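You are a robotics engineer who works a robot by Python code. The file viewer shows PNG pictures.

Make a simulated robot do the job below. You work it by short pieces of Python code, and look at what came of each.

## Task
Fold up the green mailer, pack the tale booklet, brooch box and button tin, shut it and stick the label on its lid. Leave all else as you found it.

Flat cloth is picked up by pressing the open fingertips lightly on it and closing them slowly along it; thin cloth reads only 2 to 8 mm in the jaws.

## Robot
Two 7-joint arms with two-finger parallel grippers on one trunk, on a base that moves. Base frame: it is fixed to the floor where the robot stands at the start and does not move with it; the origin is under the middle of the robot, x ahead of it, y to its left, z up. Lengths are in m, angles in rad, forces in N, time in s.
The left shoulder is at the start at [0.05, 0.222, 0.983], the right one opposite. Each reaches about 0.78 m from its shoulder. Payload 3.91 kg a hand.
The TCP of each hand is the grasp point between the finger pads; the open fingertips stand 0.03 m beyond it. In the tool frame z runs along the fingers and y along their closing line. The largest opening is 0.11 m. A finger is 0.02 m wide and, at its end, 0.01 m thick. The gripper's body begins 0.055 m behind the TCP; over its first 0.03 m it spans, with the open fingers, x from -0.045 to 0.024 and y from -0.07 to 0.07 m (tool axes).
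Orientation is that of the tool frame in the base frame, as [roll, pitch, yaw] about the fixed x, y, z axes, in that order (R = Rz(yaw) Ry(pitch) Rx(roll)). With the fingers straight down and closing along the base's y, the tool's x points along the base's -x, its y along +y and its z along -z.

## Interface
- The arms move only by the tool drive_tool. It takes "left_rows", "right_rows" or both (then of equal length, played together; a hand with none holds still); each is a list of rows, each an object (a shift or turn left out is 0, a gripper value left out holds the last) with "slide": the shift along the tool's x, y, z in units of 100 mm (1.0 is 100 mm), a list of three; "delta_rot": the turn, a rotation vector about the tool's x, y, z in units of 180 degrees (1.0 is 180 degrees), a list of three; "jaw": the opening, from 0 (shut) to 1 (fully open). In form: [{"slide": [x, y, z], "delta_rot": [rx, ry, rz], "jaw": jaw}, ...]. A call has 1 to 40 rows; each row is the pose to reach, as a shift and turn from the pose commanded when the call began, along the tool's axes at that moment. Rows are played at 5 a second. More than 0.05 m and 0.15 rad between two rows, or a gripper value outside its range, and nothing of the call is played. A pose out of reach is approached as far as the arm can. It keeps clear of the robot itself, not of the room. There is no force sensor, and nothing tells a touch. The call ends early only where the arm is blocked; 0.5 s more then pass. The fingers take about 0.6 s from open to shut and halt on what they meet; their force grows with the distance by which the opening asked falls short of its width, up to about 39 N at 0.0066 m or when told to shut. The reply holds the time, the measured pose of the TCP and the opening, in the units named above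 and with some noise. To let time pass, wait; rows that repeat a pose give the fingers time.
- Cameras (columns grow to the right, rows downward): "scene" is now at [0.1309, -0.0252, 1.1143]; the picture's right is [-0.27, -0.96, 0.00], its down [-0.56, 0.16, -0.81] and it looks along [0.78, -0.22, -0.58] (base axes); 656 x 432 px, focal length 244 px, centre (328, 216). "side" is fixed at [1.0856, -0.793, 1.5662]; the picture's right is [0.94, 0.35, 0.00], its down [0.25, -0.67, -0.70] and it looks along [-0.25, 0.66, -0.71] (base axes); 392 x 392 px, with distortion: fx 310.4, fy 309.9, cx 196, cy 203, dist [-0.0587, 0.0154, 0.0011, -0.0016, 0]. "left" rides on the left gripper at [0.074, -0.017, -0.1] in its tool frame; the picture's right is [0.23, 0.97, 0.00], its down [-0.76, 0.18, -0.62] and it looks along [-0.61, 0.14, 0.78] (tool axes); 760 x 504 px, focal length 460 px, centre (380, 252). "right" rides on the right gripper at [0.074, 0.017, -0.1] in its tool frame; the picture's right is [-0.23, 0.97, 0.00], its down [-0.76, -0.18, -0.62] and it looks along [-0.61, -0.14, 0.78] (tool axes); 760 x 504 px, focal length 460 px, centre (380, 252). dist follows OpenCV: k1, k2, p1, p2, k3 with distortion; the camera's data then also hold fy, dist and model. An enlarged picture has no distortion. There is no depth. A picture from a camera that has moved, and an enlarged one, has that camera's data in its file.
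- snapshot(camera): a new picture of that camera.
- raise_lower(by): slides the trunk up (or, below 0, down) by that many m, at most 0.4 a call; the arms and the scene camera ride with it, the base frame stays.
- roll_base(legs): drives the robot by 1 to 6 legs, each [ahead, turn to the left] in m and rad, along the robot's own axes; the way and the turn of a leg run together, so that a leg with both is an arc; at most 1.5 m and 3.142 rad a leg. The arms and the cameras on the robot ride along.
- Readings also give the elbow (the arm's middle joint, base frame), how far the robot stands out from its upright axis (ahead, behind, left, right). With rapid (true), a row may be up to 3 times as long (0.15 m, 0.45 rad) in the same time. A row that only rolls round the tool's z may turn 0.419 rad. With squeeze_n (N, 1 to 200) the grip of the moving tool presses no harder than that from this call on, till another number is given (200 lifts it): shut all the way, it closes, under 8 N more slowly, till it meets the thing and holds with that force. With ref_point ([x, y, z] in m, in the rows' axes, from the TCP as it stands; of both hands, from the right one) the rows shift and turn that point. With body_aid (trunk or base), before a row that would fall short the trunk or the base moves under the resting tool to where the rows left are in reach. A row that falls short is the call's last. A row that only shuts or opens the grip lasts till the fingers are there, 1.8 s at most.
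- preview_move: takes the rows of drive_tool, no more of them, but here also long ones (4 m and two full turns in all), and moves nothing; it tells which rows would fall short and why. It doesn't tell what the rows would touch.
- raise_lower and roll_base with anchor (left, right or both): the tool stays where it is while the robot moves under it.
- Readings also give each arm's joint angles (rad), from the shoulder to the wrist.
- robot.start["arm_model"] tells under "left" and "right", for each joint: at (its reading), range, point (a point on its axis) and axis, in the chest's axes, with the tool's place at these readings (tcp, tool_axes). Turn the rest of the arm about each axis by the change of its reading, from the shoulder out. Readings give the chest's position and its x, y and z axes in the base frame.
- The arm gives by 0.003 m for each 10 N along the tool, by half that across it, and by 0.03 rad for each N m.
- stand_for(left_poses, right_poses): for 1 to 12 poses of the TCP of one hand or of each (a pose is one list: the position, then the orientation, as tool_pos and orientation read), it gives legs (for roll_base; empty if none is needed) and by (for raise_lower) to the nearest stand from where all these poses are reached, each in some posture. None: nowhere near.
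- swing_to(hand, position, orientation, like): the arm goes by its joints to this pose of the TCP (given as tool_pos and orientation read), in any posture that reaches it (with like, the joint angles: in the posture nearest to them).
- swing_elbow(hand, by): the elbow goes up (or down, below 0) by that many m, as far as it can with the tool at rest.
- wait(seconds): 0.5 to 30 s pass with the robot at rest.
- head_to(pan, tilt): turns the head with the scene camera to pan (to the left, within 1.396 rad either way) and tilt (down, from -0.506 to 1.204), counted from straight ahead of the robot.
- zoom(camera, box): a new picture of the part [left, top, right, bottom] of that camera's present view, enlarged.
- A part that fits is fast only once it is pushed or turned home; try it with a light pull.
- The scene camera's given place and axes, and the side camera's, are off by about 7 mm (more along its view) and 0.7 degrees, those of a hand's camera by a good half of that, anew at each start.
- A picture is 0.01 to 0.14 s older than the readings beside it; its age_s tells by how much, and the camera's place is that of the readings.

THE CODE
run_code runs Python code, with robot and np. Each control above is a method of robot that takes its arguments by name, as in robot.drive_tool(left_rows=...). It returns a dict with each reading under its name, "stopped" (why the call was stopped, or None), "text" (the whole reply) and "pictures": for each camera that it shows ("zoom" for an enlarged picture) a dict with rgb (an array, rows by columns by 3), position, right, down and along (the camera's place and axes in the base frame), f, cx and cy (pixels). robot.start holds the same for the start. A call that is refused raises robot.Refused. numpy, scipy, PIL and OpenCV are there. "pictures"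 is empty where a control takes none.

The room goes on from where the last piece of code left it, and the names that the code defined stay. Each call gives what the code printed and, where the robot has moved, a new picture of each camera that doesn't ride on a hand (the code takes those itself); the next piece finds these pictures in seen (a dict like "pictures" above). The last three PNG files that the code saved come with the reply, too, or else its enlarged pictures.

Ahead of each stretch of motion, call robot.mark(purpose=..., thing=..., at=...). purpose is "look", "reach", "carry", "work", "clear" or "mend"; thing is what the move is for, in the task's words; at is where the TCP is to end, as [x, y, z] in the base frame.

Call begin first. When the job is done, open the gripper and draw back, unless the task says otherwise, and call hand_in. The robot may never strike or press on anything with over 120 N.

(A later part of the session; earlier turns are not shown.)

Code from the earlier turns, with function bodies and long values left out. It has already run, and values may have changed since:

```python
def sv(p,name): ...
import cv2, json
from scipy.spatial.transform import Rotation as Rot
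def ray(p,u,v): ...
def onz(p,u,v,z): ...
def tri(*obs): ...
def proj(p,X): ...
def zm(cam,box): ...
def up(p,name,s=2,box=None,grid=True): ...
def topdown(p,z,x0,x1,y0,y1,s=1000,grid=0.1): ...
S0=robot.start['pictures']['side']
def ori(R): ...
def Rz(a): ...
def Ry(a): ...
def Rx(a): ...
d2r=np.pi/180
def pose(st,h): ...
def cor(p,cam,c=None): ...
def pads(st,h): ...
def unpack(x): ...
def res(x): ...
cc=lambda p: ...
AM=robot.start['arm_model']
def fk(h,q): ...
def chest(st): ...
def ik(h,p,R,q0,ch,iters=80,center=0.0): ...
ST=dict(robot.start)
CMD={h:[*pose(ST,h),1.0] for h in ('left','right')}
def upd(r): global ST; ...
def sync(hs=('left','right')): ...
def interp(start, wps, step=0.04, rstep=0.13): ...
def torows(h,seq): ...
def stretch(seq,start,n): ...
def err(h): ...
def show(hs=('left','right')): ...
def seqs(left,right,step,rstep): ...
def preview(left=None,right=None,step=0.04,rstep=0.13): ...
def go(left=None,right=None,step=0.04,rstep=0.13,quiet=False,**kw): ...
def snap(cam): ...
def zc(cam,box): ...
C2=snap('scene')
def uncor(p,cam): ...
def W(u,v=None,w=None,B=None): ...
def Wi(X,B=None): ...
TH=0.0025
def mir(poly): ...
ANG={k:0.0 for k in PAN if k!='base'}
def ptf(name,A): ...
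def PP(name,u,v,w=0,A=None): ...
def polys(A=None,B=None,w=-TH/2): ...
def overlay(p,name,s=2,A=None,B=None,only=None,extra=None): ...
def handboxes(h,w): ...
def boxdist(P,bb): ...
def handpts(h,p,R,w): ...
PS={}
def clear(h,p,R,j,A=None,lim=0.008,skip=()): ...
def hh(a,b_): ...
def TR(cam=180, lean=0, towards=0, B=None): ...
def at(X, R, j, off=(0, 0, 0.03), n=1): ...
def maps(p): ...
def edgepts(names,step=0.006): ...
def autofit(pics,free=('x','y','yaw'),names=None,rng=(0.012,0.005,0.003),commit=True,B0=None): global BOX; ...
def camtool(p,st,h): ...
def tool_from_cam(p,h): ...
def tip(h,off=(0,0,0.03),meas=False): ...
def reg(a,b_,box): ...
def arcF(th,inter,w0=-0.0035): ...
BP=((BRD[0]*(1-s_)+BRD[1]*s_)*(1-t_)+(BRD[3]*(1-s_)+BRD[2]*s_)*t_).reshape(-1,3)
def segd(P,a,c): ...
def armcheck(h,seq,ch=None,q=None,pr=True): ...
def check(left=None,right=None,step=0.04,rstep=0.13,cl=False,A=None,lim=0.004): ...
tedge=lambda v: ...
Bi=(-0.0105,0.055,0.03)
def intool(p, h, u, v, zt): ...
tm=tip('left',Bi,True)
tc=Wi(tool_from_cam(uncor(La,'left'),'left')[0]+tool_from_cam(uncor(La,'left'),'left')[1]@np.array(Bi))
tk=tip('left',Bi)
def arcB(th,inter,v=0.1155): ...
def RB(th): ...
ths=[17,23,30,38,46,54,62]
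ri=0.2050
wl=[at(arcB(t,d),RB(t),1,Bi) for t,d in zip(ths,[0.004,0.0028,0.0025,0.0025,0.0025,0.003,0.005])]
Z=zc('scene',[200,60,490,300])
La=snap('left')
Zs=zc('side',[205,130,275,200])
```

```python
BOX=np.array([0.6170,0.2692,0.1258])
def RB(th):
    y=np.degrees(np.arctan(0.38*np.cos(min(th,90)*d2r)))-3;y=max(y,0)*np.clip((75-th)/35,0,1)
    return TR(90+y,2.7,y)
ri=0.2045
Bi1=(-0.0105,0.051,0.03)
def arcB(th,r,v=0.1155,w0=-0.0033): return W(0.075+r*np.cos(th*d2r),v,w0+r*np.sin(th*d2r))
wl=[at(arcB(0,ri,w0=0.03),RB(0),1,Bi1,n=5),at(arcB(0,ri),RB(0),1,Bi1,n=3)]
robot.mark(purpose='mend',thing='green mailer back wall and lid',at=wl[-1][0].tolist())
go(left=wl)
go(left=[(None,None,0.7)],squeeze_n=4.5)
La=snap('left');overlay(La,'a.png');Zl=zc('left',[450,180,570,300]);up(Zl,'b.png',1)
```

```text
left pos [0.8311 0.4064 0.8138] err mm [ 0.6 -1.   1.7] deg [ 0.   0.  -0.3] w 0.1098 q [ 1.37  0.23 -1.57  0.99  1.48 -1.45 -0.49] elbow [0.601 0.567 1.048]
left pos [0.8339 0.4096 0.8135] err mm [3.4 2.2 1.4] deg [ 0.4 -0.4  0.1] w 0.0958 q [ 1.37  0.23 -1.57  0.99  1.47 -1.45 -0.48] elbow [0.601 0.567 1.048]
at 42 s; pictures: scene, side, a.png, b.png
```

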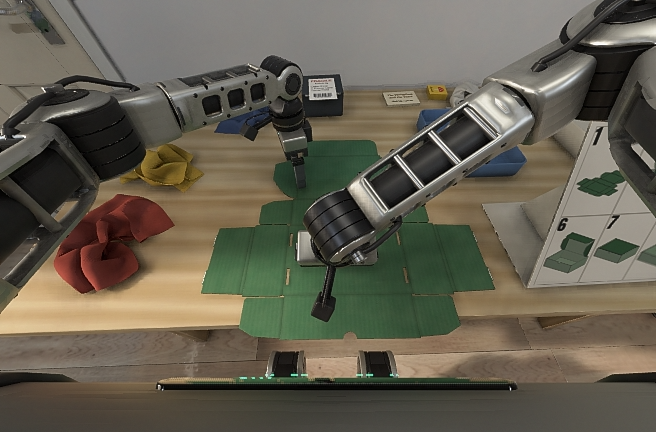

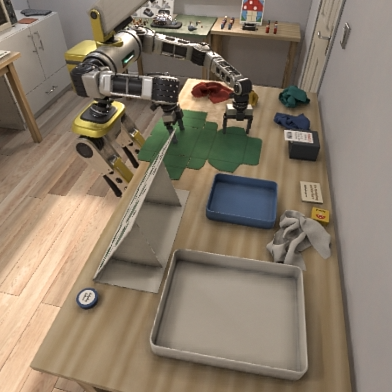

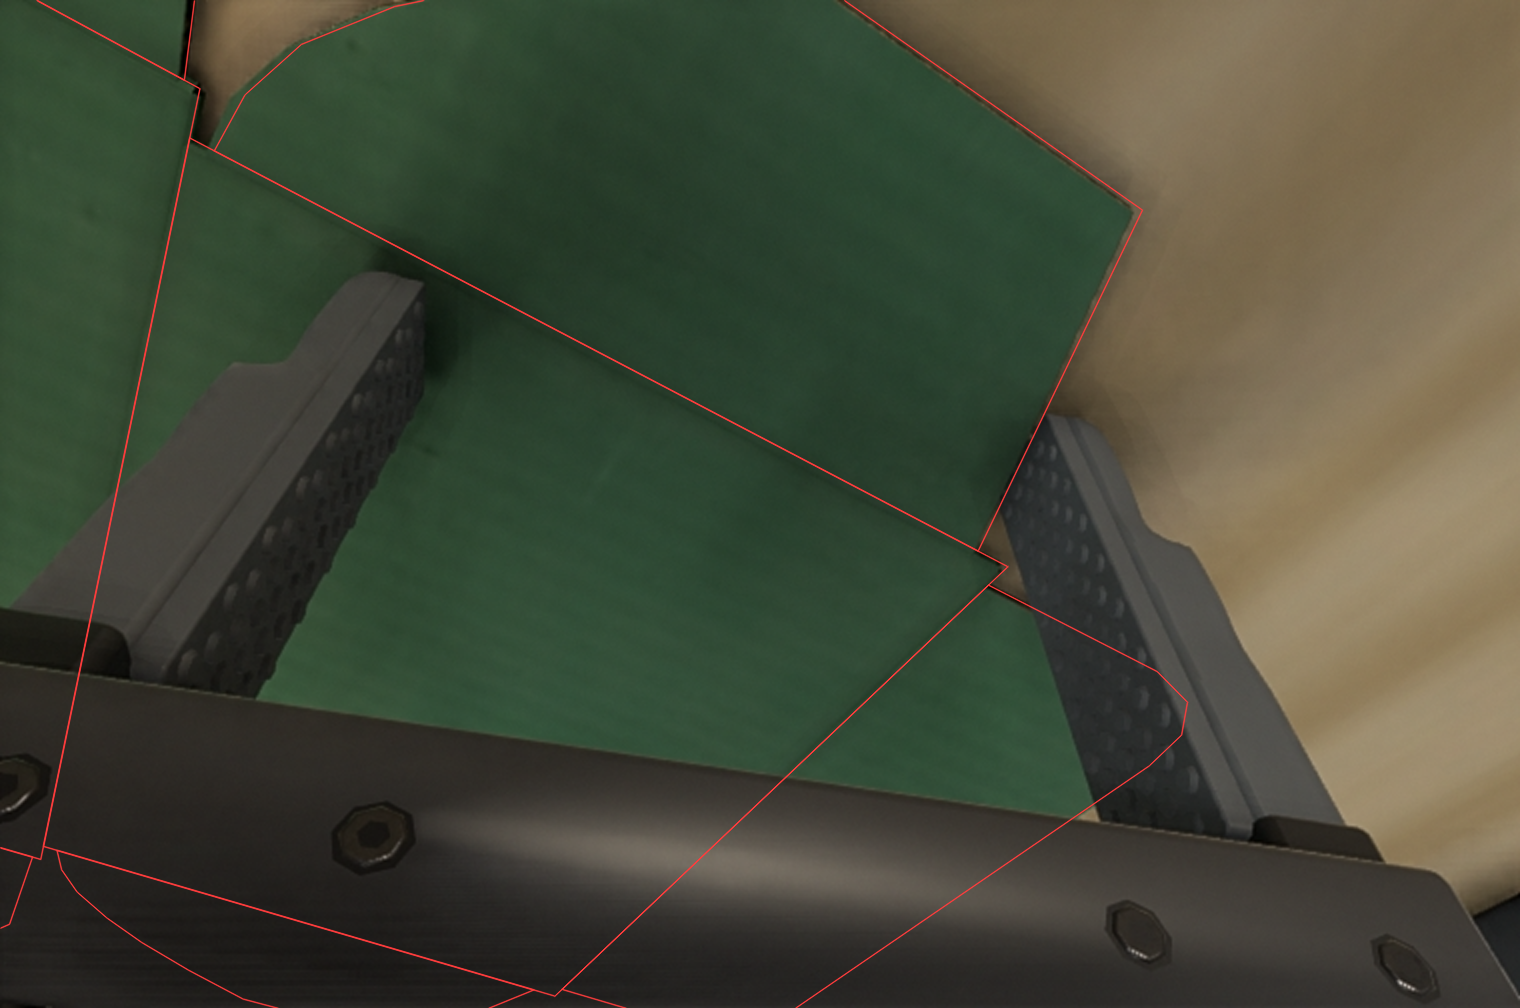

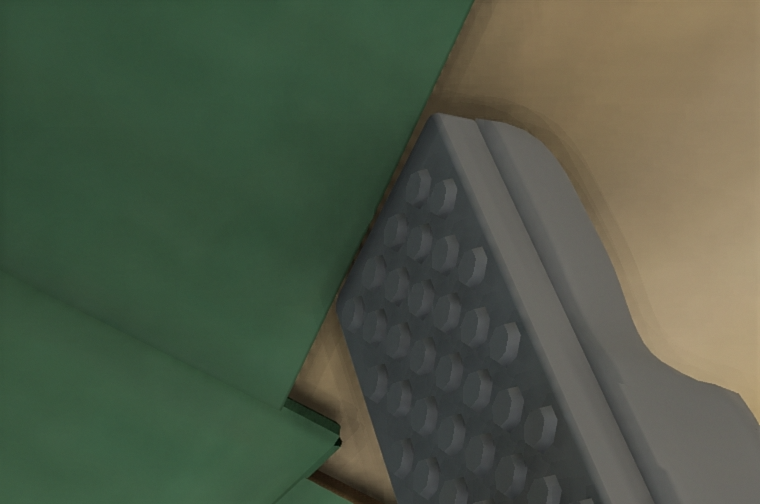

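```python
ths=[3,9,17,25,33,41]
wl=[at(arcB(t,ri-0.005*t/41),RB(t),0.55,Bi1) for t in ths]
robot.mark(purpose='work',thing='green mailer back wall and lid',at=wl[-1][0].tolist())
go(left=wl)
Zs=zc('side',[160,85,270,195]);Z=zc('scene',[200,60,490,300]);La=snap('left')
ANG.update(B=27,lid=21)
overlay(Zs,'a.png');overlay(Z,'b.png');overlay(La,'c.png',1)
```

```text
left pos [0.776  0.4066 0.9459] err mm [-0.1  1.4  2.9] deg [ 0.2 -0.2  0.1] w 0.0759 q [ 1.6   0.41 -1.51  1.42  1.63 -1.66 -0.33] elbow [0.59  0.624 1.112]
at 44 s; pictures: scene, side, a.png, b.png, c.png
```

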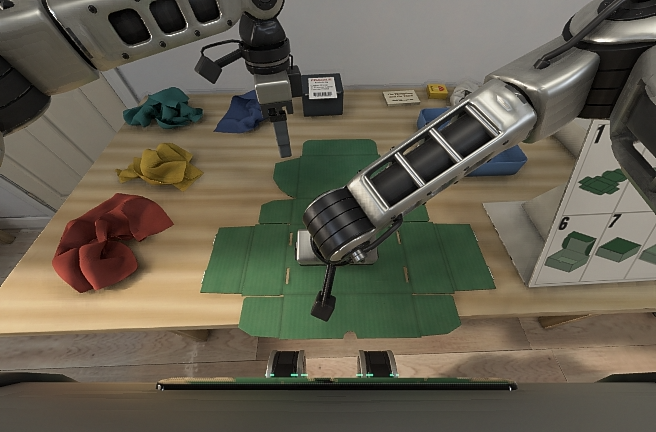

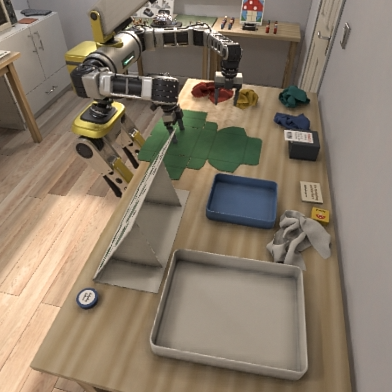

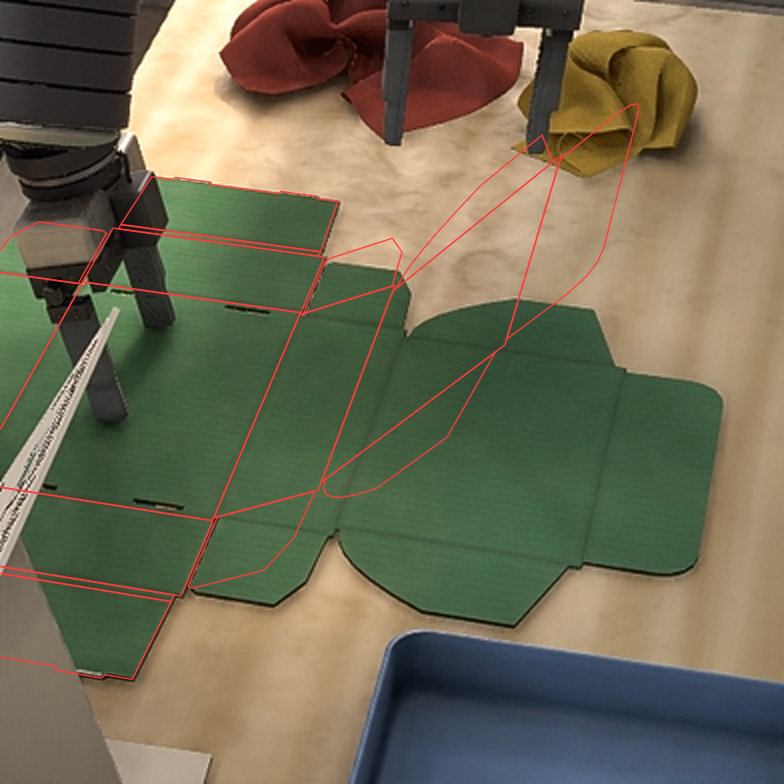

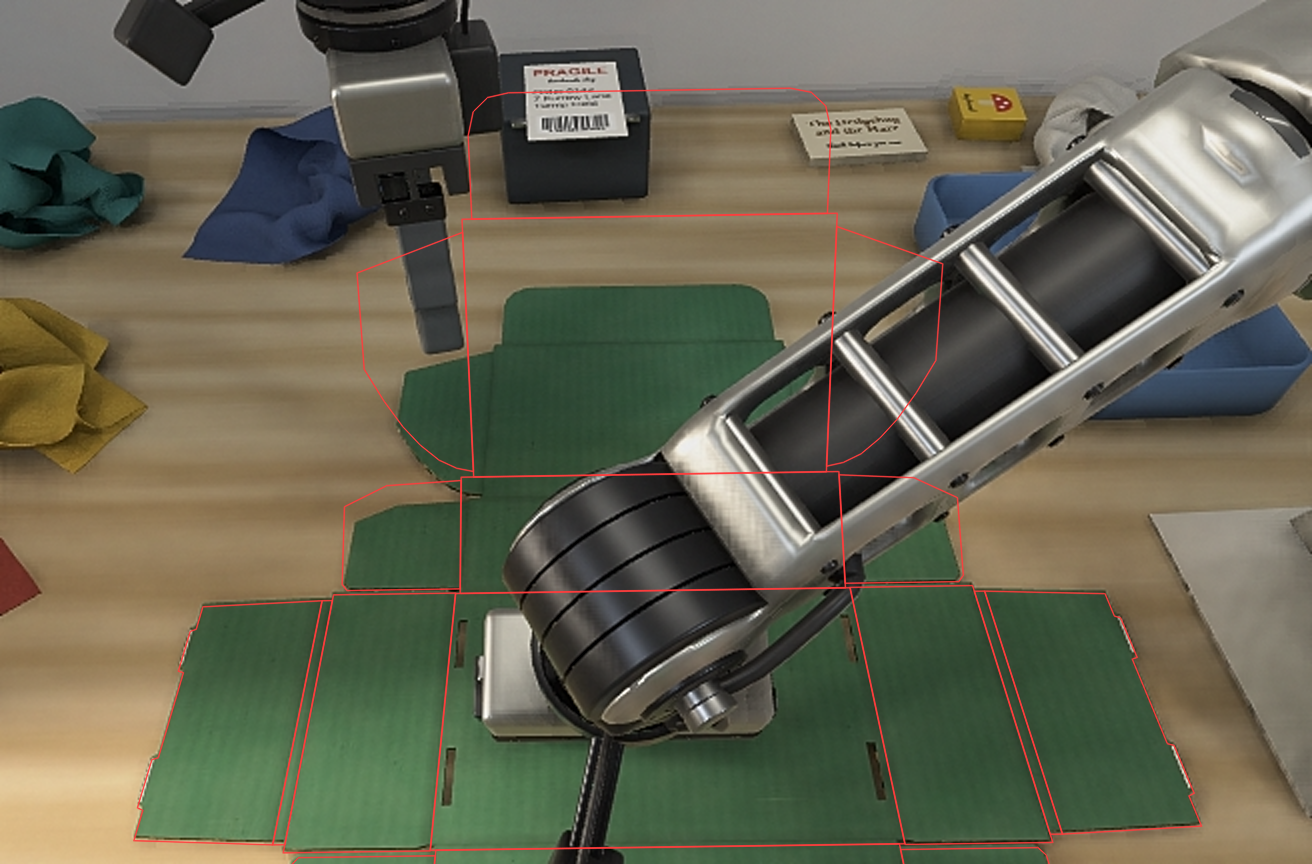

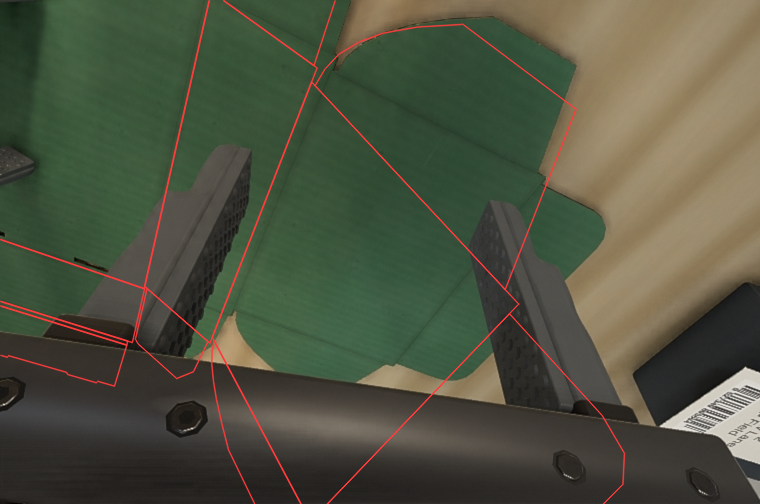

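```python
def RB(th):
    y=np.degrees(np.arctan(0.38*np.cos(min(th,90)*d2r)))-2.5;y=max(y,0)*np.clip((85-th)/40,0,1)
    return TR(90+y,2.7,y)
w1=[at(arcB(0,0.208,0.116,0.03),RB(0),1,Bi,n=4),at(arcB(0,0.207,0.116,-0.0037),RB(0),1,Bi,n=3)]
ths=[0,2.5,7,13,21,30,39,48,57,66];rs=[0.2005,0.199,0.1985,0.198,0.1975,0.197,0.196,0.195,0.193,0.190]
w2=[at(arcB(t,r,0.1135,-0.0037),RB(t),1,Bi) for t,r in zip(ths,rs)]
check(w1+w2)
for t,w in zip(ths,w2): 
    l=min(27,0.7*t);print(t,clear('left',*w[:3],A={'B':t-0.66*l,'lid':l}))
robot.mark(purpose='mend',thing='green mailer back wall and lid',at=w1[-1][0].tolist())
go(left=w1,squeeze_n=200)
robot.mark(purpose='work',thing='green mailer back wall and lid',at=w2[-1][0].tolist())
go(left=w2)
Zs=zc('side',[160,85,270,195]);Z=zc('scene',[200,60,490,300]);La=snap('left')
ANG.update(B=48,lid=27)
overlay(Zs,'a.png');overlay(Z,'b.png');overlay(La,'c.png',1)
```

```text
left ik err 0.0001 board: arm 0.393 hand 0.375  joint margin 0.27 q [ 1.66  0.53 -1.45  1.76  1.73 -1.74 -0.26] elbow [0.567 0.651 1.129]
hand-hand (59.1, 'wrist')
17 rows: every row is in reach
0 [('lid', 'tip+', 6.8), ('lid', 'tip-', 1.5), ('DL', 'tip+', -3.9), ('DL', 'tip-', 5.9)]
2.5 [('lid', 'tip+', 6.8), ('lid', 'tip-', 7.2), ('DL', 'tip+', -4.2)]
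7 [('lid', 'tip+', 6.8), ('DL', 'tip+', -4.6)]
13 [('lid', 'tip+', 6.8), ('DL', 'tip+', -5.1)]
21 [('lid', 'tip+', 6.8), ('DL', 'tip+', -5.5)]
30 [('lid', 'tip+', 6.8), ('DL', 'tip+', -5.6)]
39 [('lid', 'tip+', 6.8), ('DL', 'tip+', -4.6)]
48 [('lid', 'tip+', 6.8), ('DL', 'tip+', -4.7)]
57 [('lid', 'tip+', 6.8), ('DL', 'tip+', -4.7)]
66 [('lid', 'tip+', 6.8), ('lid', 'fin+', 7.6), ('tuck', 'rail', 7.1), ('DL', 'tip+', -4.7)]
left pos [0.8295 0.4064 0.8126] err mm [0.1 0.3 0.7] deg [-0.   0.  -0.2] w 0.1099 q [ 1.39  0.24 -1.6   1.01  1.5  -1.44 -0.47] elbow [0.601 0.575 1.05 ]
left pos [0.6985 0.4017 0.9841] err mm [-0.8 -0.1 -1.3] deg [-0.1 -0.5 -0.3] w 0.1099 q [ 1.66  0.54 -1.44  1.77  1.72 -1.73 -0.26] elbow [0.567 0.654 1.127]
at 49 s; pictures: scene, side, a.png, b.png, c.png
```

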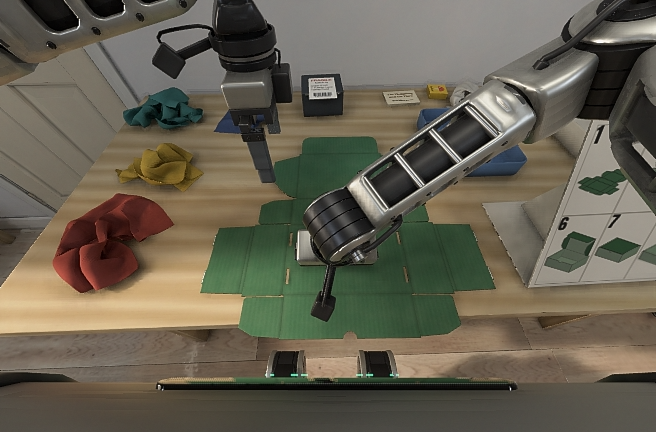

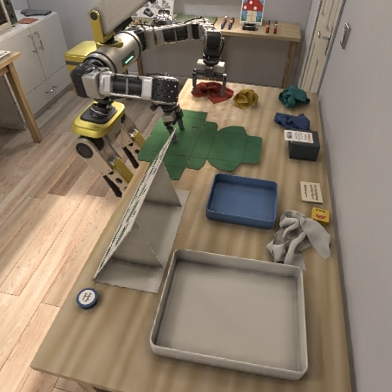

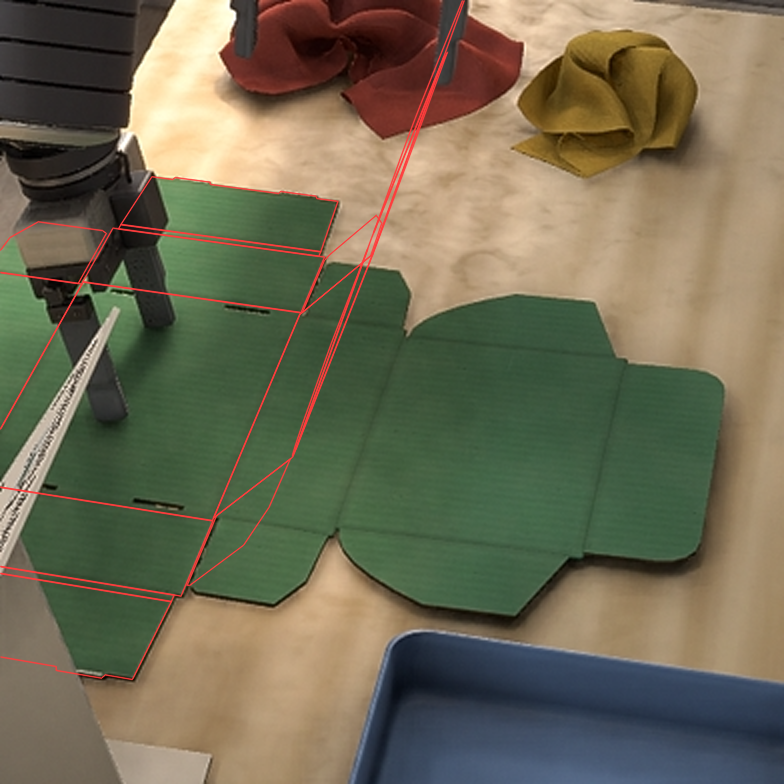

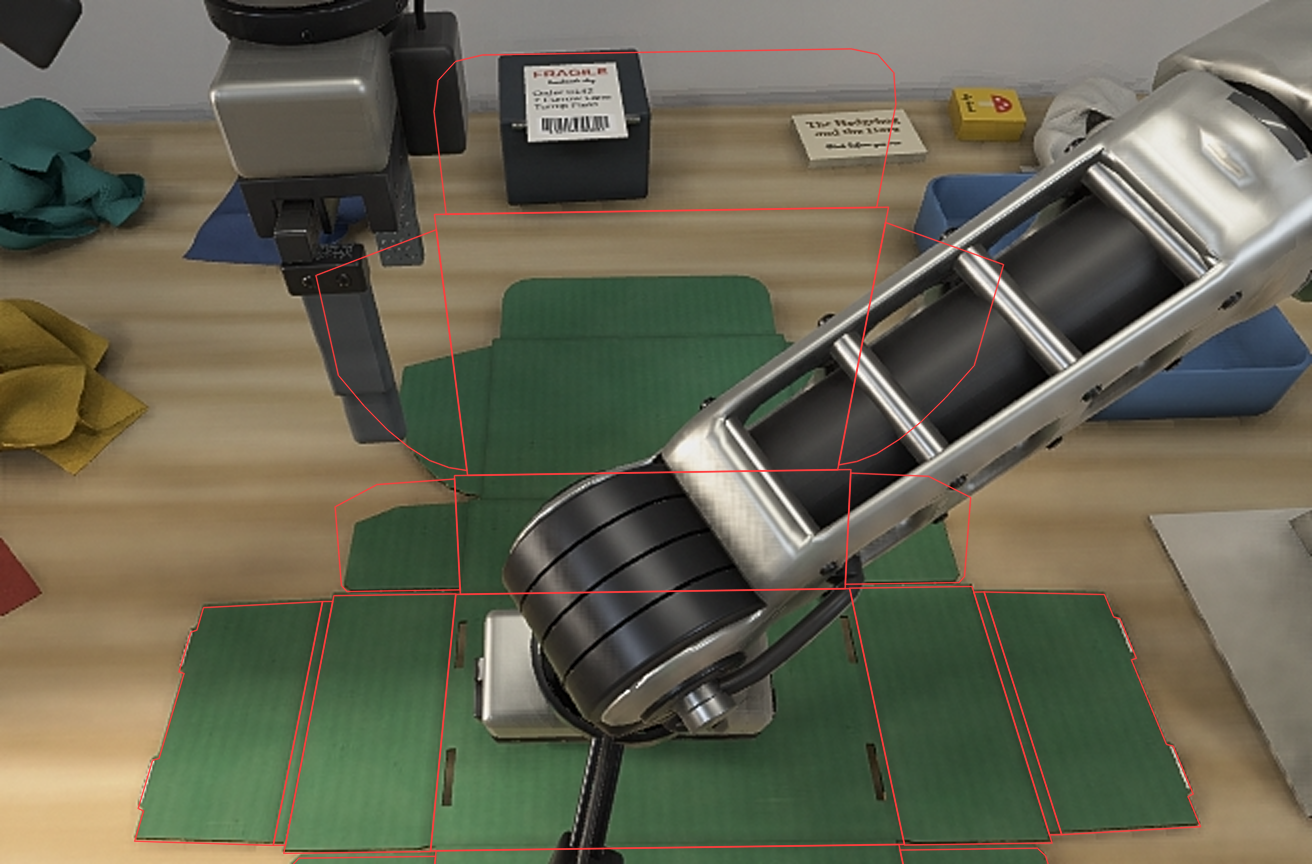

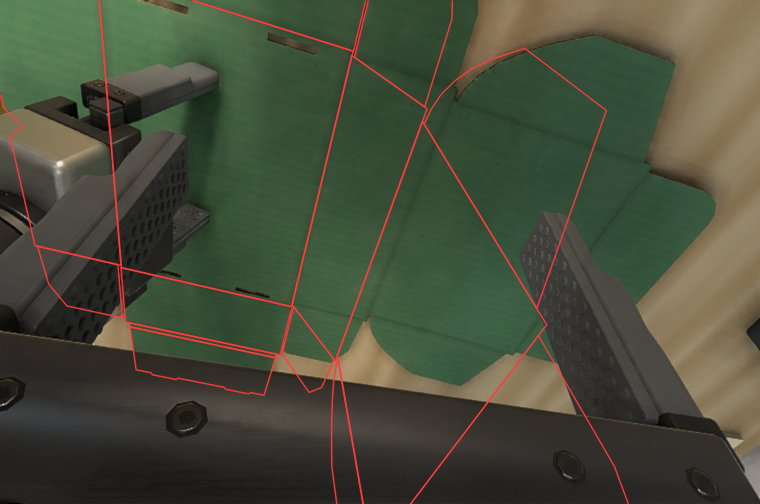

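```python
ANG.update(B=0,lid=3)
B_,A_=autofit([Zs,Z,La],free=('x','y','yaw','B','lid','tuck','DL','DR'),commit=False,rng=(0.006,0.004,0.003))
B_,A_=autofit([Zs,Z,La],free=('x','y','yaw','B','lid'),commit=False,rng=(0.006,0.004,0.003))
print(PP('DL',0.28,0.114,0,A_),PP('tuck',0.355,0,0,A_))
Zs=zc('side',[205,130,275,200]);overlay(Zs,'a.png',A=A_,B=B_)
```

```text
n [179, 173, 123] med mm 0.57 B [0.6175 0.2692 0.1261] deg 7.22 {'B': np.float64(-0.8), 'lid': np.float64(3.0), 'tuck': np.float64(2.0), 'DL': np.float64(1.1), 'DR': np.float64(2.2)}
n [178, 174, 125] med mm 0.68 B [0.6174 0.269  0.1264] deg 7.24 {'B': np.float64(-0.2), 'lid': np.float64(2.7)}
[0.2798 0.114  0.0058] [0.3547 0.     0.0091]
at 49 s; pictures: a.png
```

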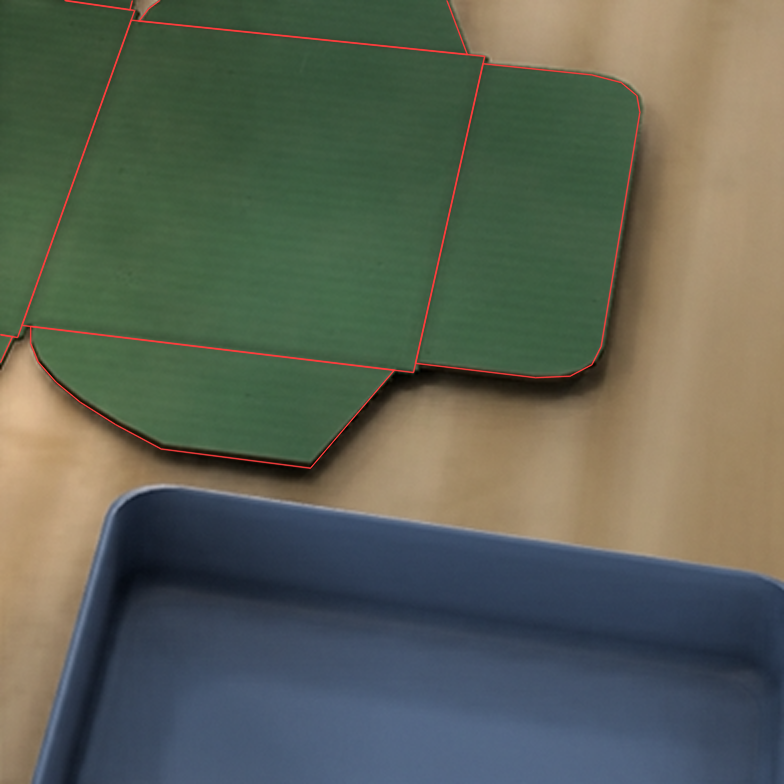

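```python
BOX=np.array([0.6170,0.2692,0.1260]);ANG.update(B=0,lid=2.7)
def RB(th):
    y=np.degrees(np.arctan(0.38*np.cos(min(th,90)*d2r)))-4;y=max(y,0)*np.clip((75-th)/40,0,1)
    return TR(90+y,7+9*np.clip((th-10)/30,0,1),y)
Bc=(-0.0105,0.055,0.0252)
def arcB(th,r,v=0.1145,dw=0): return W(0.075+r*np.cos(th*d2r),v,-0.00125+dw+r*np.sin(th*d2r))
w1=[at(arcB(1.15,0.209,0.116,0.035),RB(0),1,Bc,n=4),at(arcB(1.15,0.208,0.116),RB(0),1,Bc,n=3)]
ths=[1.2,3.5,8,14,22,30,38,46];rs=[0.2005,0.1995,0.199,0.1987,0.1983,0.198,0.197,0.195]
w2=[at(arcB(t,r),RB(t),1,Bc) for t,r in zip(ths,rs)]
check(w1+w2)
print(clear('left',*w1[-1][:3]),Wi(handpts('left',w1[-1][0],w1[-1][1],0.11))[:,2].min())
for t,w in zip(ths,w2): 
    l=min(22,2+0.6*t);print(t,clear('left',*w[:3],A={'B':t-0.66*l,'lid':l},lim=0.005))
```

```text
left ik err 0.0002 board: arm 0.397 hand 0.382  joint margin 0.17 q [ 1.58  0.36 -1.45  1.24  1.79 -1.83 -0.5 ] elbow [0.595 0.605 1.109]
hand-hand (71.7, 'wrist')
16 rows: every row is in reach
[('DL', 'tip+', 2.0)] -0.0031193023666458153
1.2 [('DL', 'tip+', -5.6)]
3.5 [('DL', 'tip+', -6.5)]
8 [('DL', 'tip+', -6.5)]
14 [('DL', 'tip+', -6.4)]
22 [('DL', 'tip+', -5.7)]
30 [('DL', 'tip+', -4.9)]
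38 [('DL', 'tip+', -4.7)]
46 [('DL', 'tip+', -4.6)]
at 49 s; pictures: scene, side
```

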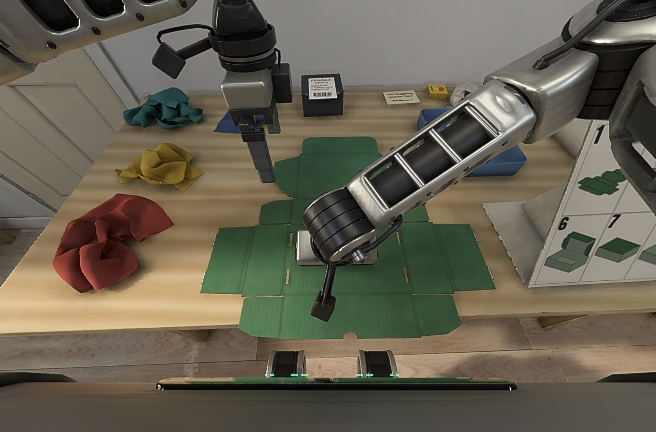

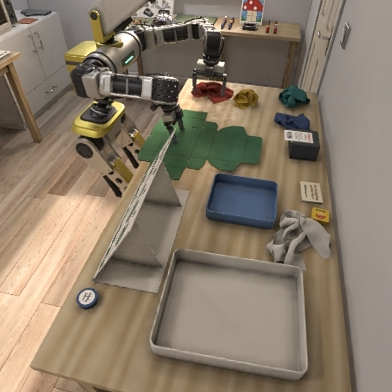

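```python
robot.mark(purpose='mend',thing='green mailer back wall and lid',at=w1[-1][0].tolist())
go(left=w1)
robot.mark(purpose='work',thing='green mailer back wall and lid',at=w2[-1][0].tolist())
go(left=w2[:5])
Zs=zc('side',[160,85,270,195]);Z=zc('scene',[200,60,490,300]);La=snap('left')
ANG.update(B=12,lid=15)
B_,A_=autofit([Zs,Z,La],free=('x','y','yaw','B','lid'),commit=False,rng=(0.012,0.006,0.004,0.003))
overlay(Zs,'a.png',A=A_,B=B_);Zl=zc('left',[470,170,600,300]);up(Zl,'b.png',1)
```

```text
left pos [0.8324 0.4094 0.8175] err mm [ 0.6  0.9 -0.1] deg [ 0.2  0.  -0.4] w 0.1099 q [ 1.4   0.2  -1.58  0.9   1.57 -1.5  -0.58] elbow [0.605 0.56  1.046]
left pos [0.8116 0.4069 0.8939] err mm [1.8 0.9 3. ] deg [ 0.3 -1.3 -0. ] w 0.11 q [ 1.5   0.28 -1.5   1.08  1.64 -1.66 -0.49] elbow [0.604 0.586 1.08 ]
n [176, 168, 20] med mm 0.56 B [0.6173 0.2692 0.1271] deg 7.28 {'B': np.float64(11.2), 'lid': np.float64(18.4)}
at 53 s; pictures: scene, side, a.png, b.png
```

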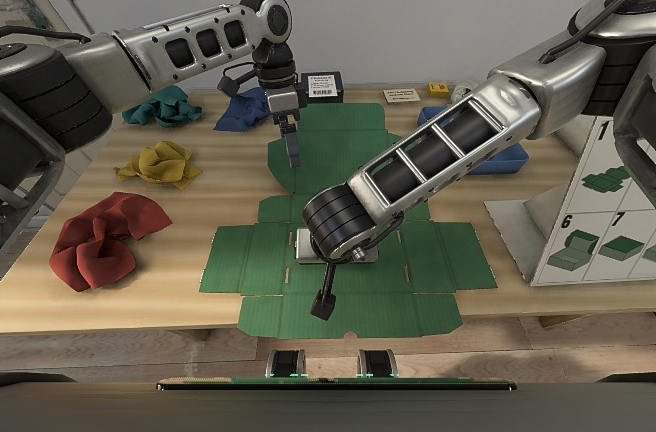

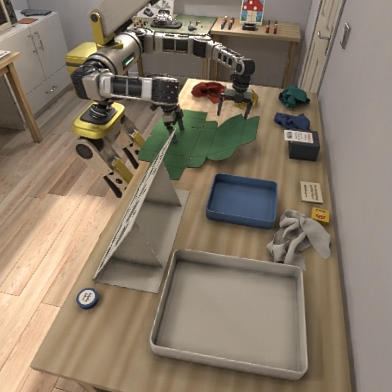

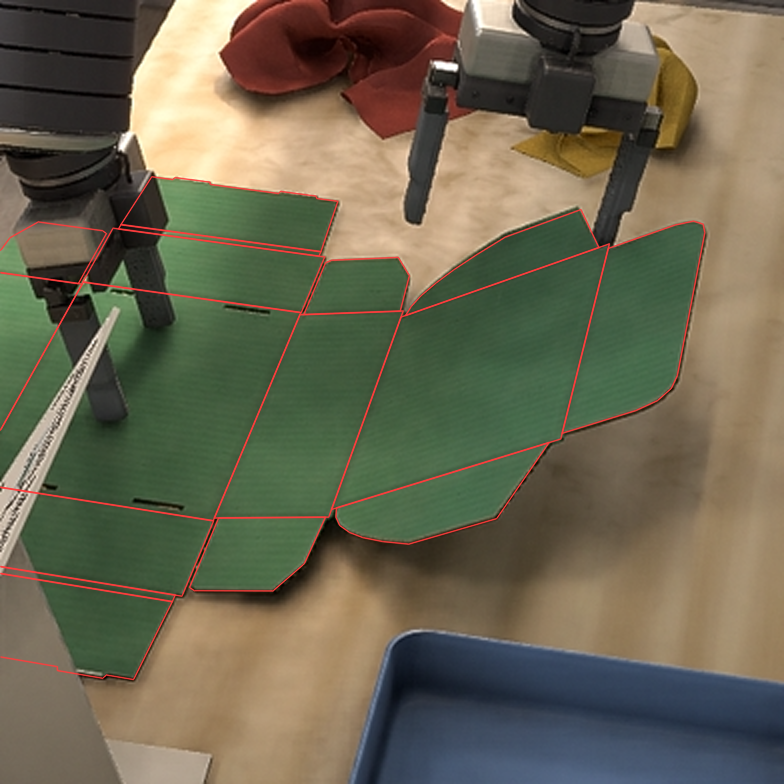

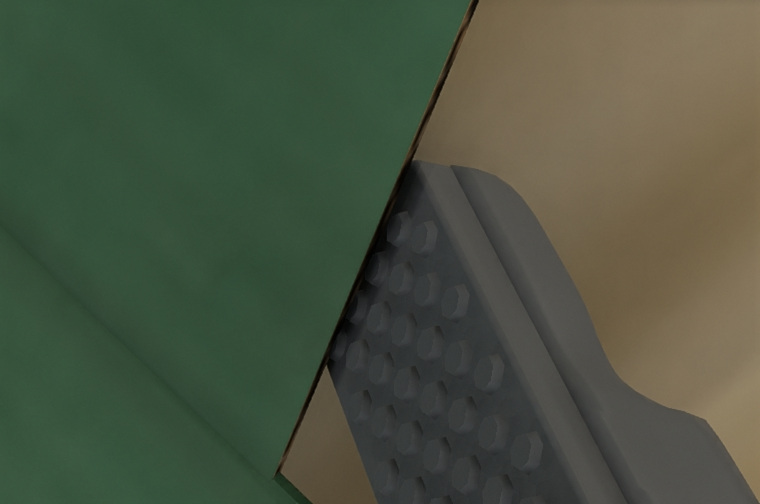

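```python
ANG.update(B=11.2,lid=18.4)
def armpts(h,st=None):
    st=st or ST;ch=chest(st);return fk(h,np.array(st[h+'_joint angles']))[2]@ch[1].T+ch[0]
def armclear(h,A,P=None):
    P=armpts(h) if P is None else P;A={**ANG,**A};o=[]
    for k in ('lid','tuck','DL','DR'):
        Rk,t=ptf(k,A);Q=W(PS[k]@Rk.T+t);o.append((round(float(segd(Q,P[3],P[5])-0.047),3),k))
    return min(o)
ths=[30,38,46,55,64,73,82];rs=[0.199,0.198,0.196,0.192,0.187,0.182,0.178];ln=[14,16,16,14,10,6,2];vs=[0.1145,0.1145,0.115,0.118,0.122,0.125,0.126];yw=[14,11,8,5,2,0,0]
w3=[at(arcB(t,r,v),TR(90+y,l,y),1,Bc) for t,r,l,v,y in zip(ths,rs,ln,vs,yw)]
check(w3)
for t,w in zip(ths,w3):
    A={'B':t-0.64*17,'lid':17};print(t,clear('left',*w[:3],A=A,lim=0.008),clear('right',*CMD['right'],A=A,skip=('base',),lim=0.02),armclear('right',A))
for a in (90,95,100,105,110,115): print(a,clear('right',*CMD['right'],A={'B':a,'lid':0},skip=('base',),lim=0.02),armclear('right',{'B':a,'lid':0}))
```

```text
left ik err 0.0000 board: arm 0.416 hand 0.394  joint margin 0.15 q [ 1.63  0.63 -1.37  2.01  1.76 -1.77 -0.16] elbow [0.553 0.676 1.117]
hand-hand (46.6, 'wrist')
7 rows: every row is in reach
30 [('lid', 'tip+', 7.8), ('DL', 'tip+', -3.8)] [] (0.237, 'lid')
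38 [('lid', 'tip+', 7.8), ('DL', 'tip+', -3.7)] [] (0.228, 'lid')
46 [('DL', 'tip+', -3.7)] [] (0.218, 'DR')
55 [('DL', 'tip+', -3.9)] [] (0.188, 'DR')
64 [('DL', 'tip+', -4.1), ('DL', 'fin+', 5.2)] [] (0.154, 'tuck')
73 [('DL', 'tip+', -3.7), ('DL', 'fin+', 1.4)] [] (0.115, 'tuck')
82 [('DL', 'tip+', -2.7), ('DL', 'fin+', -2.1)] [] (0.074, 'tuck')
90 [] (0.046, 'tuck')
95 [] (0.024, 'tuck')
100 [] (0.002, 'tuck')
105 [] (-0.02, 'tuck')
110 [('lid', 'wrist', 16.6), ('tuck', 'wrist', 10.9)] (-0.038, 'tuck')
115 [('lid', 'block', 7.1), ('lid', 'wrist', -2.1), ('tuck', 'wrist', -11.5)] (-0.046, 'tuck')
at 53 s; pictures: scene, side
```

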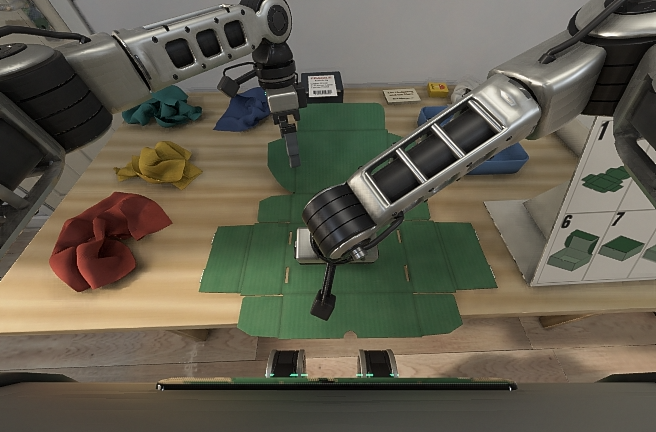

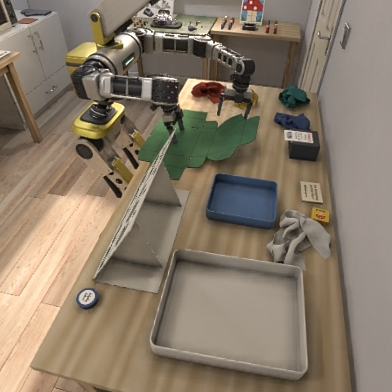

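```python
robot.mark(purpose='work',thing='green mailer back wall and lid',at=w3[-1][0].tolist())
go(left=w3)
Zs=zc('side',[140,70,260,190]);Z=zc('scene',[150,20,500,300]);La=snap('left')
ANG.update(B=71,lid=17)
B_,A_=autofit([Zs,Z,La],free=('x','y','yaw','B','lid'),commit=False,rng=(0.012,0.006,0.004,0.003))
overlay(Zs,'a.png',A=A_,B=B_);overlay(Z,'b.png',A=A_,B=B_);overlay(La,'c.png',1,A=A_,B=B_)
```

```text
left pos [0.6454 0.4084 0.9854] err mm [ 0.2 -2.   0.3] deg [-0.  -0.5 -0.1] w 0.11 q [ 1.7   0.64 -1.45  2.01  1.78 -1.71 -0.17] elbow [0.55  0.676 1.135]
n [214, 134, 54] med mm 0.82 B [0.618  0.2696 0.1276] deg 7.31 {'B': np.float64(46.3), 'lid': np.float64(54.7)}
at 55 s; pictures: scene, side, a.png, b.png, c.png
```

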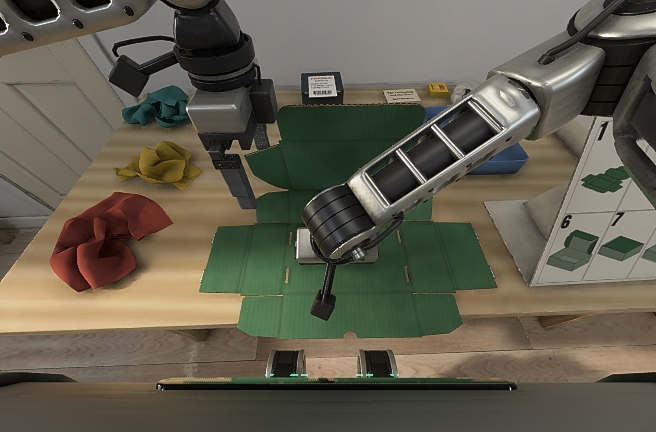

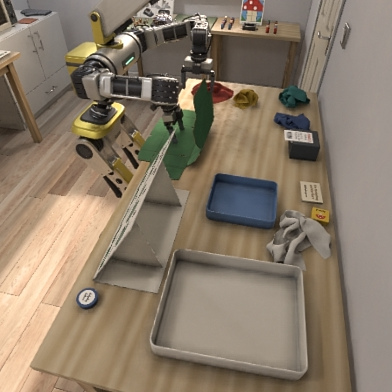

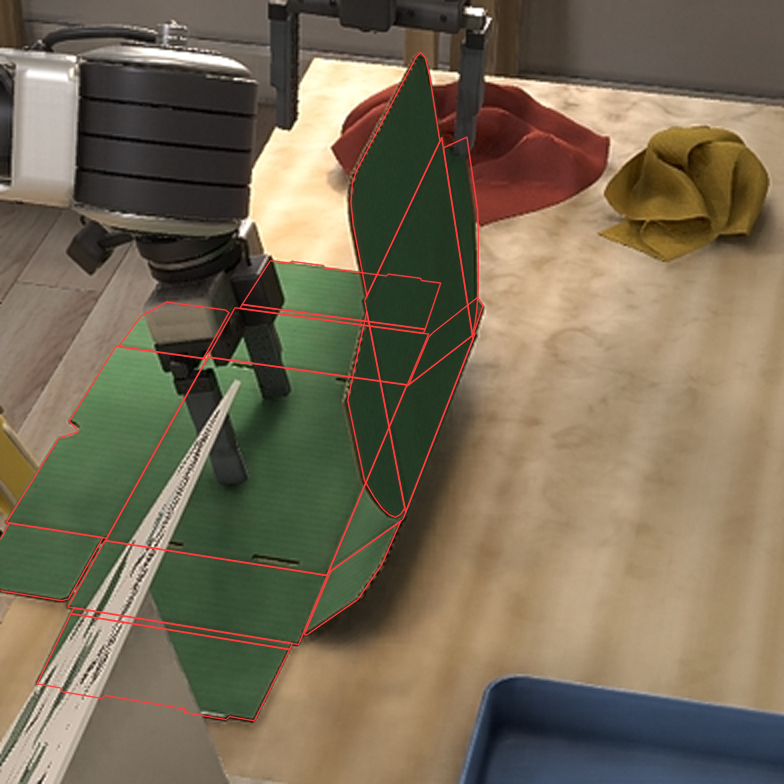

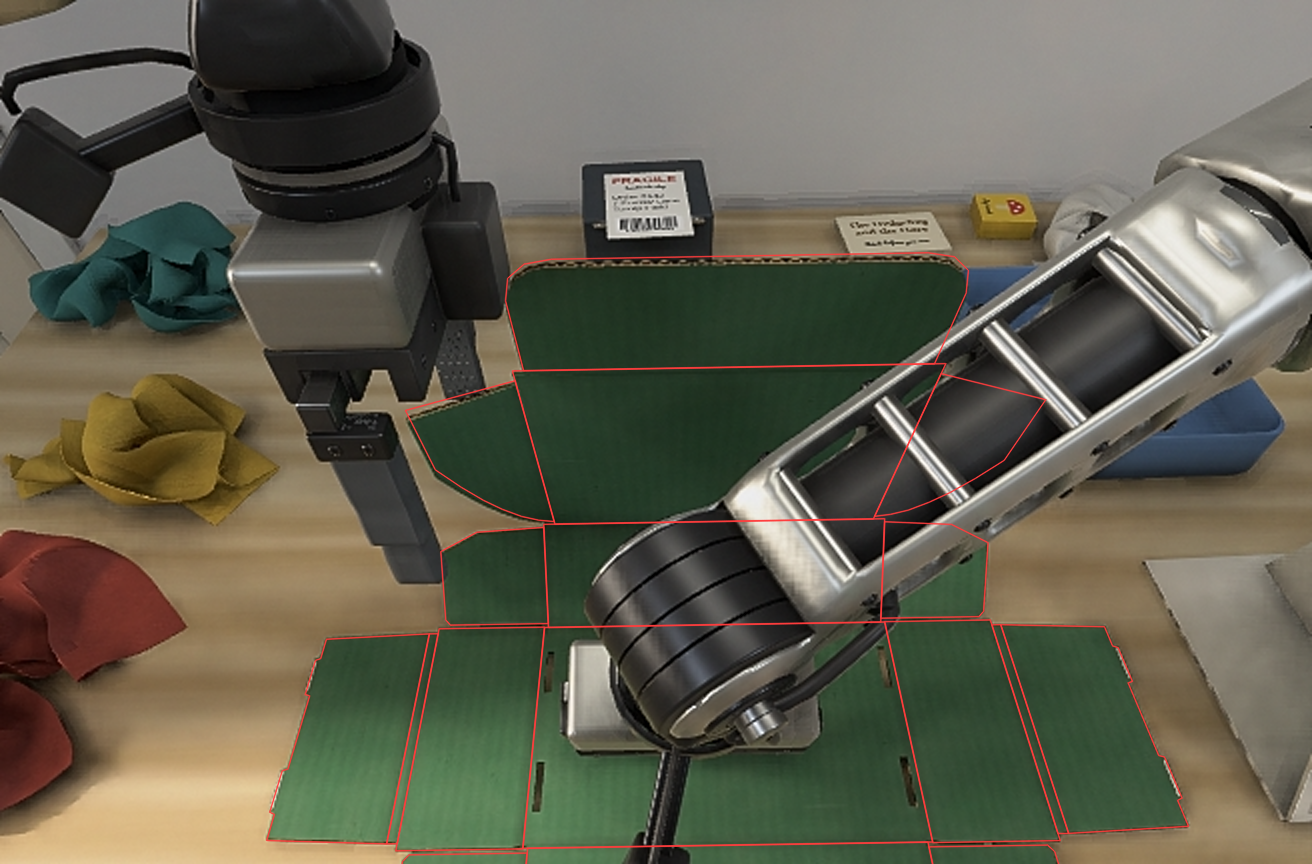

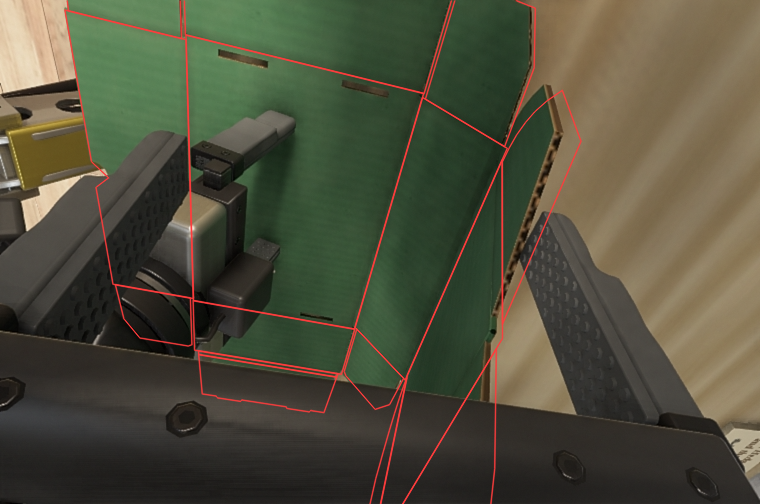

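```python
BOX=np.array([0.6175,0.2694,0.1270]);ANG.update(B=46.3,lid=54.7)
def straddle(Bd,ld,w=0.07,tilt=8,vB=0.098,d=0.02,play=0.0,dpsi=0,back=0.0):
    A={'B':Bd,'lid':ld};lam=(Bd+ld)*d2r;e=np.array([np.cos(lam),0,np.sin(lam)]);nb=np.array([np.sin(lam),0,-np.cos(lam)]);v=np.array([0,1.,0])
    L=np.hypot(w,0.021);psi=np.arctan2(0.021,w)+np.arcsin((TH+play)/L)+dpsi*d2r
    t=tilt*d2r;z=-v*np.cos(t)-e*np.sin(t);up_=e*np.cos(t)-v*np.sin(t)
    y=-(up_*np.cos(psi)-nb*np.sin(psi));x=np.cross(y,z);R=Rz(BOX[2])@np.stack([x,y,z],1)
    X=PP('lid',0.145+d,vB,-TH-play/2,A)-z*back
    return at(W(X),R,w/0.11,(0.0105,w/2,0.03))
Ag={'B':29,'lid':38}
Rm=Rot.from_matrix([CMD['left'][1],straddle(29,38)[1]])
mid=lambda s:(Rm[0]*Rot.from_rotvec((Rm[0].inv()*Rm[1]).as_rotvec()*s)).as_matrix()
pre=straddle(29,38,w=0.08,play=0.014,back=0.09,d=0.03)
wl=[at(W(0.15,0.130,0.170),TR(90,2,0),1,Bc,n=2),at(W(0.195,0.15,0.152),mid(0.1),1,Bc,n=2),at(W(0.205,0.20,0.12),mid(0.45),0.9,Bc),pre]
check(wl,cl=True,A=Ag,lim=0.008)
S,n=seqs(wl,None,0.04,0.13);print([round(Wi(handpts('left',*s[:2],s[2]*0.11))[:,2].min(),3) for s in S['left']])
q=armcheck('left',S['left']+[straddle(29,38)]+[straddle(a,78-a) for a in (45,60,75,90,105)])
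for a,l in ((29,38),(60,18),(90,-12),(107,-29)): 
    s=straddle(a,l);print(a,l,clear('left',*s[:3],A={'B':a,'lid':l},lim=0.005),Wi(s[0]-0.19*s[1][:,2]),s[0]-0.19*s[1][:,2],hh(s,CMD['right']),clear('right',*CMD['right'],A={'B':a,'lid':l},skip=('base',),lim=0.02))
```

```text
left ik err 0.0000 board: arm 0.419 hand 0.405  joint margin 0.12 q [ 0.96  0.88 -1.18  1.23  2.74 -1.29 -0.24] elbow [0.467 0.724 0.987]
hand-hand (58.1, 'wrist')
left 2 [('DL', 'tip+', 5.4)]
18 rows: every row is in reach
[np.float64(0.167), np.float64(0.165), np.float64(0.154), np.float64(0.144), np.float64(0.137), np.float64(0.13), np.float64(0.124), np.float64(0.118), np.float64(0.113), np.float64(0.108), np.float64(0.099), np.float64(0.091), np.float64(0.084), np.float64(0.078), np.float64(0.072), np.float64(0.067), np.float64(0.062), np.float64(0.056)]
Traceback (most recent call last):
  File "code52", line 17, in <module>
    q=armcheck('left',S['left']+[straddle(29,38)]+[straddle(a,78-a) for a in (45,60,75,90,105)])
  File "code34", line 10, in armcheck
    for p,R,j in seq:
        ^^^^^
ValueError: too many values to unpack (expected 3)
at 55 s; pictures: scene, side
```

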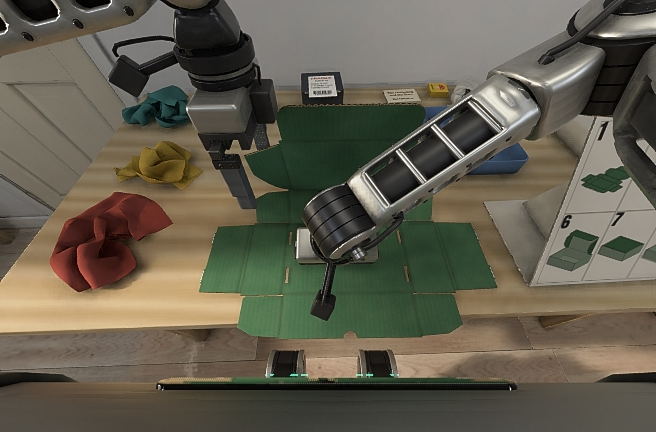

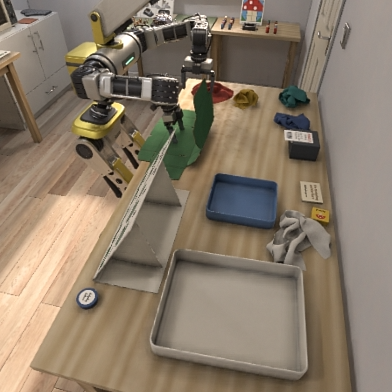

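```python
def armcheck(h,seq,ch=None,q=None,pr=True):
    ch=ch or chest(ST);q=np.array(ST[h+'_joint angles']) if q is None else q;o=[];lim=np.array(AM[h]['range'])
    for s in seq:
        p,R,j=s[:3]
        q,e=ik(h,p,R,q,ch);P=fk(h,q)[2]@ch[1].T+ch[0]
        d=min(segd(BP,P[1],P[3])-0.055,segd(BP,P[3],P[5])-0.05);Q=(BP-p)@R
        d2=min(boxdist(Q,bb).min() for bb in handboxes(h,j*0.11).values())
        Q=(OBS-p)@R;d3=min(min(boxdist(Q,bb).min() for bb in handboxes(h,j*0.11).values()),segd(OBS,P[3],P[5])-0.05)
        o.append((e,d,d2,np.minimum(q-lim[:,0],lim[:,1]-q).min(),d3))
    o=np.array(o)
    if pr: print(h,'ik err %.4f board: arm %.3f hand %.3f  joint margin %.2f  things %.3f'%(o[:,0].max(),o[:,1].min(),o[:,2].min(),o[:,3].min(),o[:,4].min()),'q',q.round(2),'elbow',P[3].round(3))
    return q
g=np.stack(np.meshgrid(np.arange(0.42,1.2,0.008),np.arange(0.45,0.98,0.008),np.arange(0.784,0.93,0.006)),-1).reshape(-1,3)
def cm(p,which):
    h=cv2.cvtColor(p['rgb'],cv2.COLOR_RGB2HSV);H,S_=h[...,0].astype(int),h[...,1].astype(int)
    m={'red':((H<7)|(H>170))&(S_>110),'yel':(H>15)&(H<30)&(S_>165),'blue':(H>100)&(H<125)&(S_>70)}[which]
    return cv2.dilate(m.astype(np.uint8),np.ones((3,3)))>0
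OB=[]
for which in ('red','yel','blue'):
    ok=np.ones(len(g),bool)
    for p in (C2,cc(S0)):
        uv=proj(p,g).round().astype(int);m=cm(p,which);ins=(uv[:,0]>=0)&(uv[:,0]<m.shape[1])&(uv[:,1]>=0)&(uv[:,1]<m.shape[0])
        ok&=ins;ok[ins]&=m[uv[ins,1],uv[ins,0]]
    print(which,ok.sum(),g[ok].min(0),g[ok].max(0));OB.append(g[ok][::2])
OBS=np.vstack(OB)
q=armcheck('left',S['left']+[straddle(29,38)]+[straddle(a,78-a) for a in (45,60,75,90,105)])
for a,l in ((29,38),(60,18),(90,-12),(107,-29)): 
    s=straddle(a,l);print(a,l,clear('left',*s[:3],A={'B':a,'lid':l},lim=0.005),Wi(s[0]-0.19*s[1][:,2]),hh(s,CMD['right']),clear('right',*CMD['right'],A={'B':a,'lid':l},skip=('base',),lim=0.02))
preview(wl+[straddle(29,38)]+[straddle(a,78-a) for a in (45,60,75,90,105)])
```

```text
red 6179 [0.5   0.538 0.784] [0.716 0.866 0.922]
yel 2661 [0.74  0.61  0.784] [0.86  0.858 0.88 ]
blue 2793 [0.972 0.49  0.784] [1.14  0.674 0.874]
left ik err 0.0000 board: arm 0.419 hand 0.402  joint margin 0.12  things -0.020 q [ 0.82  1.04 -1.19  1.86  2.69 -0.79 -0.21] elbow [0.42  0.749 0.99 ]
29 38 [('lid', 'tip+', 0.0), ('lid', 'tip-', 0.0), ('DL', 'tip+', 0.0), ('DL', 'fin+', 0.1), ('DL', 'tip-', 0.1), ('DL', 'fin-', 0.0), ('DL', 'rail', 2.1)] [0.1701 0.3108 0.1126] (146.8, 'body') []
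60 18 [('lid', 'tip+', 0.0), ('lid', 'tip-', 0.0), ('DL', 'tip+', 0.0), ('DL', 'fin+', 0.1), ('DL', 'tip-', 0.1), ('DL', 'fin-', 0.0), ('DL', 'rail', 2.1)] [0.128  0.3108 0.1443] (111.4, 'wrist') []
90 -12 [('lid', 'tip+', 0.0), ('lid', 'tip-', 0.0), ('DL', 'tip+', 0.0), ('DL', 'fin+', 0.1), ('DL', 'tip-', 0.1), ('DL', 'fin-', 0.0), ('DL', 'rail', 2.1)] [0.093  0.3108 0.1536] (79.3, 'wrist') []
107 -29 [('lid', 'tip+', 0.0), ('lid', 'tip-', 0.0), ('DL', 'tip+', 0.0), ('DL', 'fin+', 0.1), ('DL', 'tip-', 0.1), ('DL', 'fin-', 0.0), ('DL', 'rail', 2.1)] [0.0726 0.3108 0.1506] (60.0, 'wrist') []
27 rows: every row is in reach
at 55 s; pictures: scene, side
```

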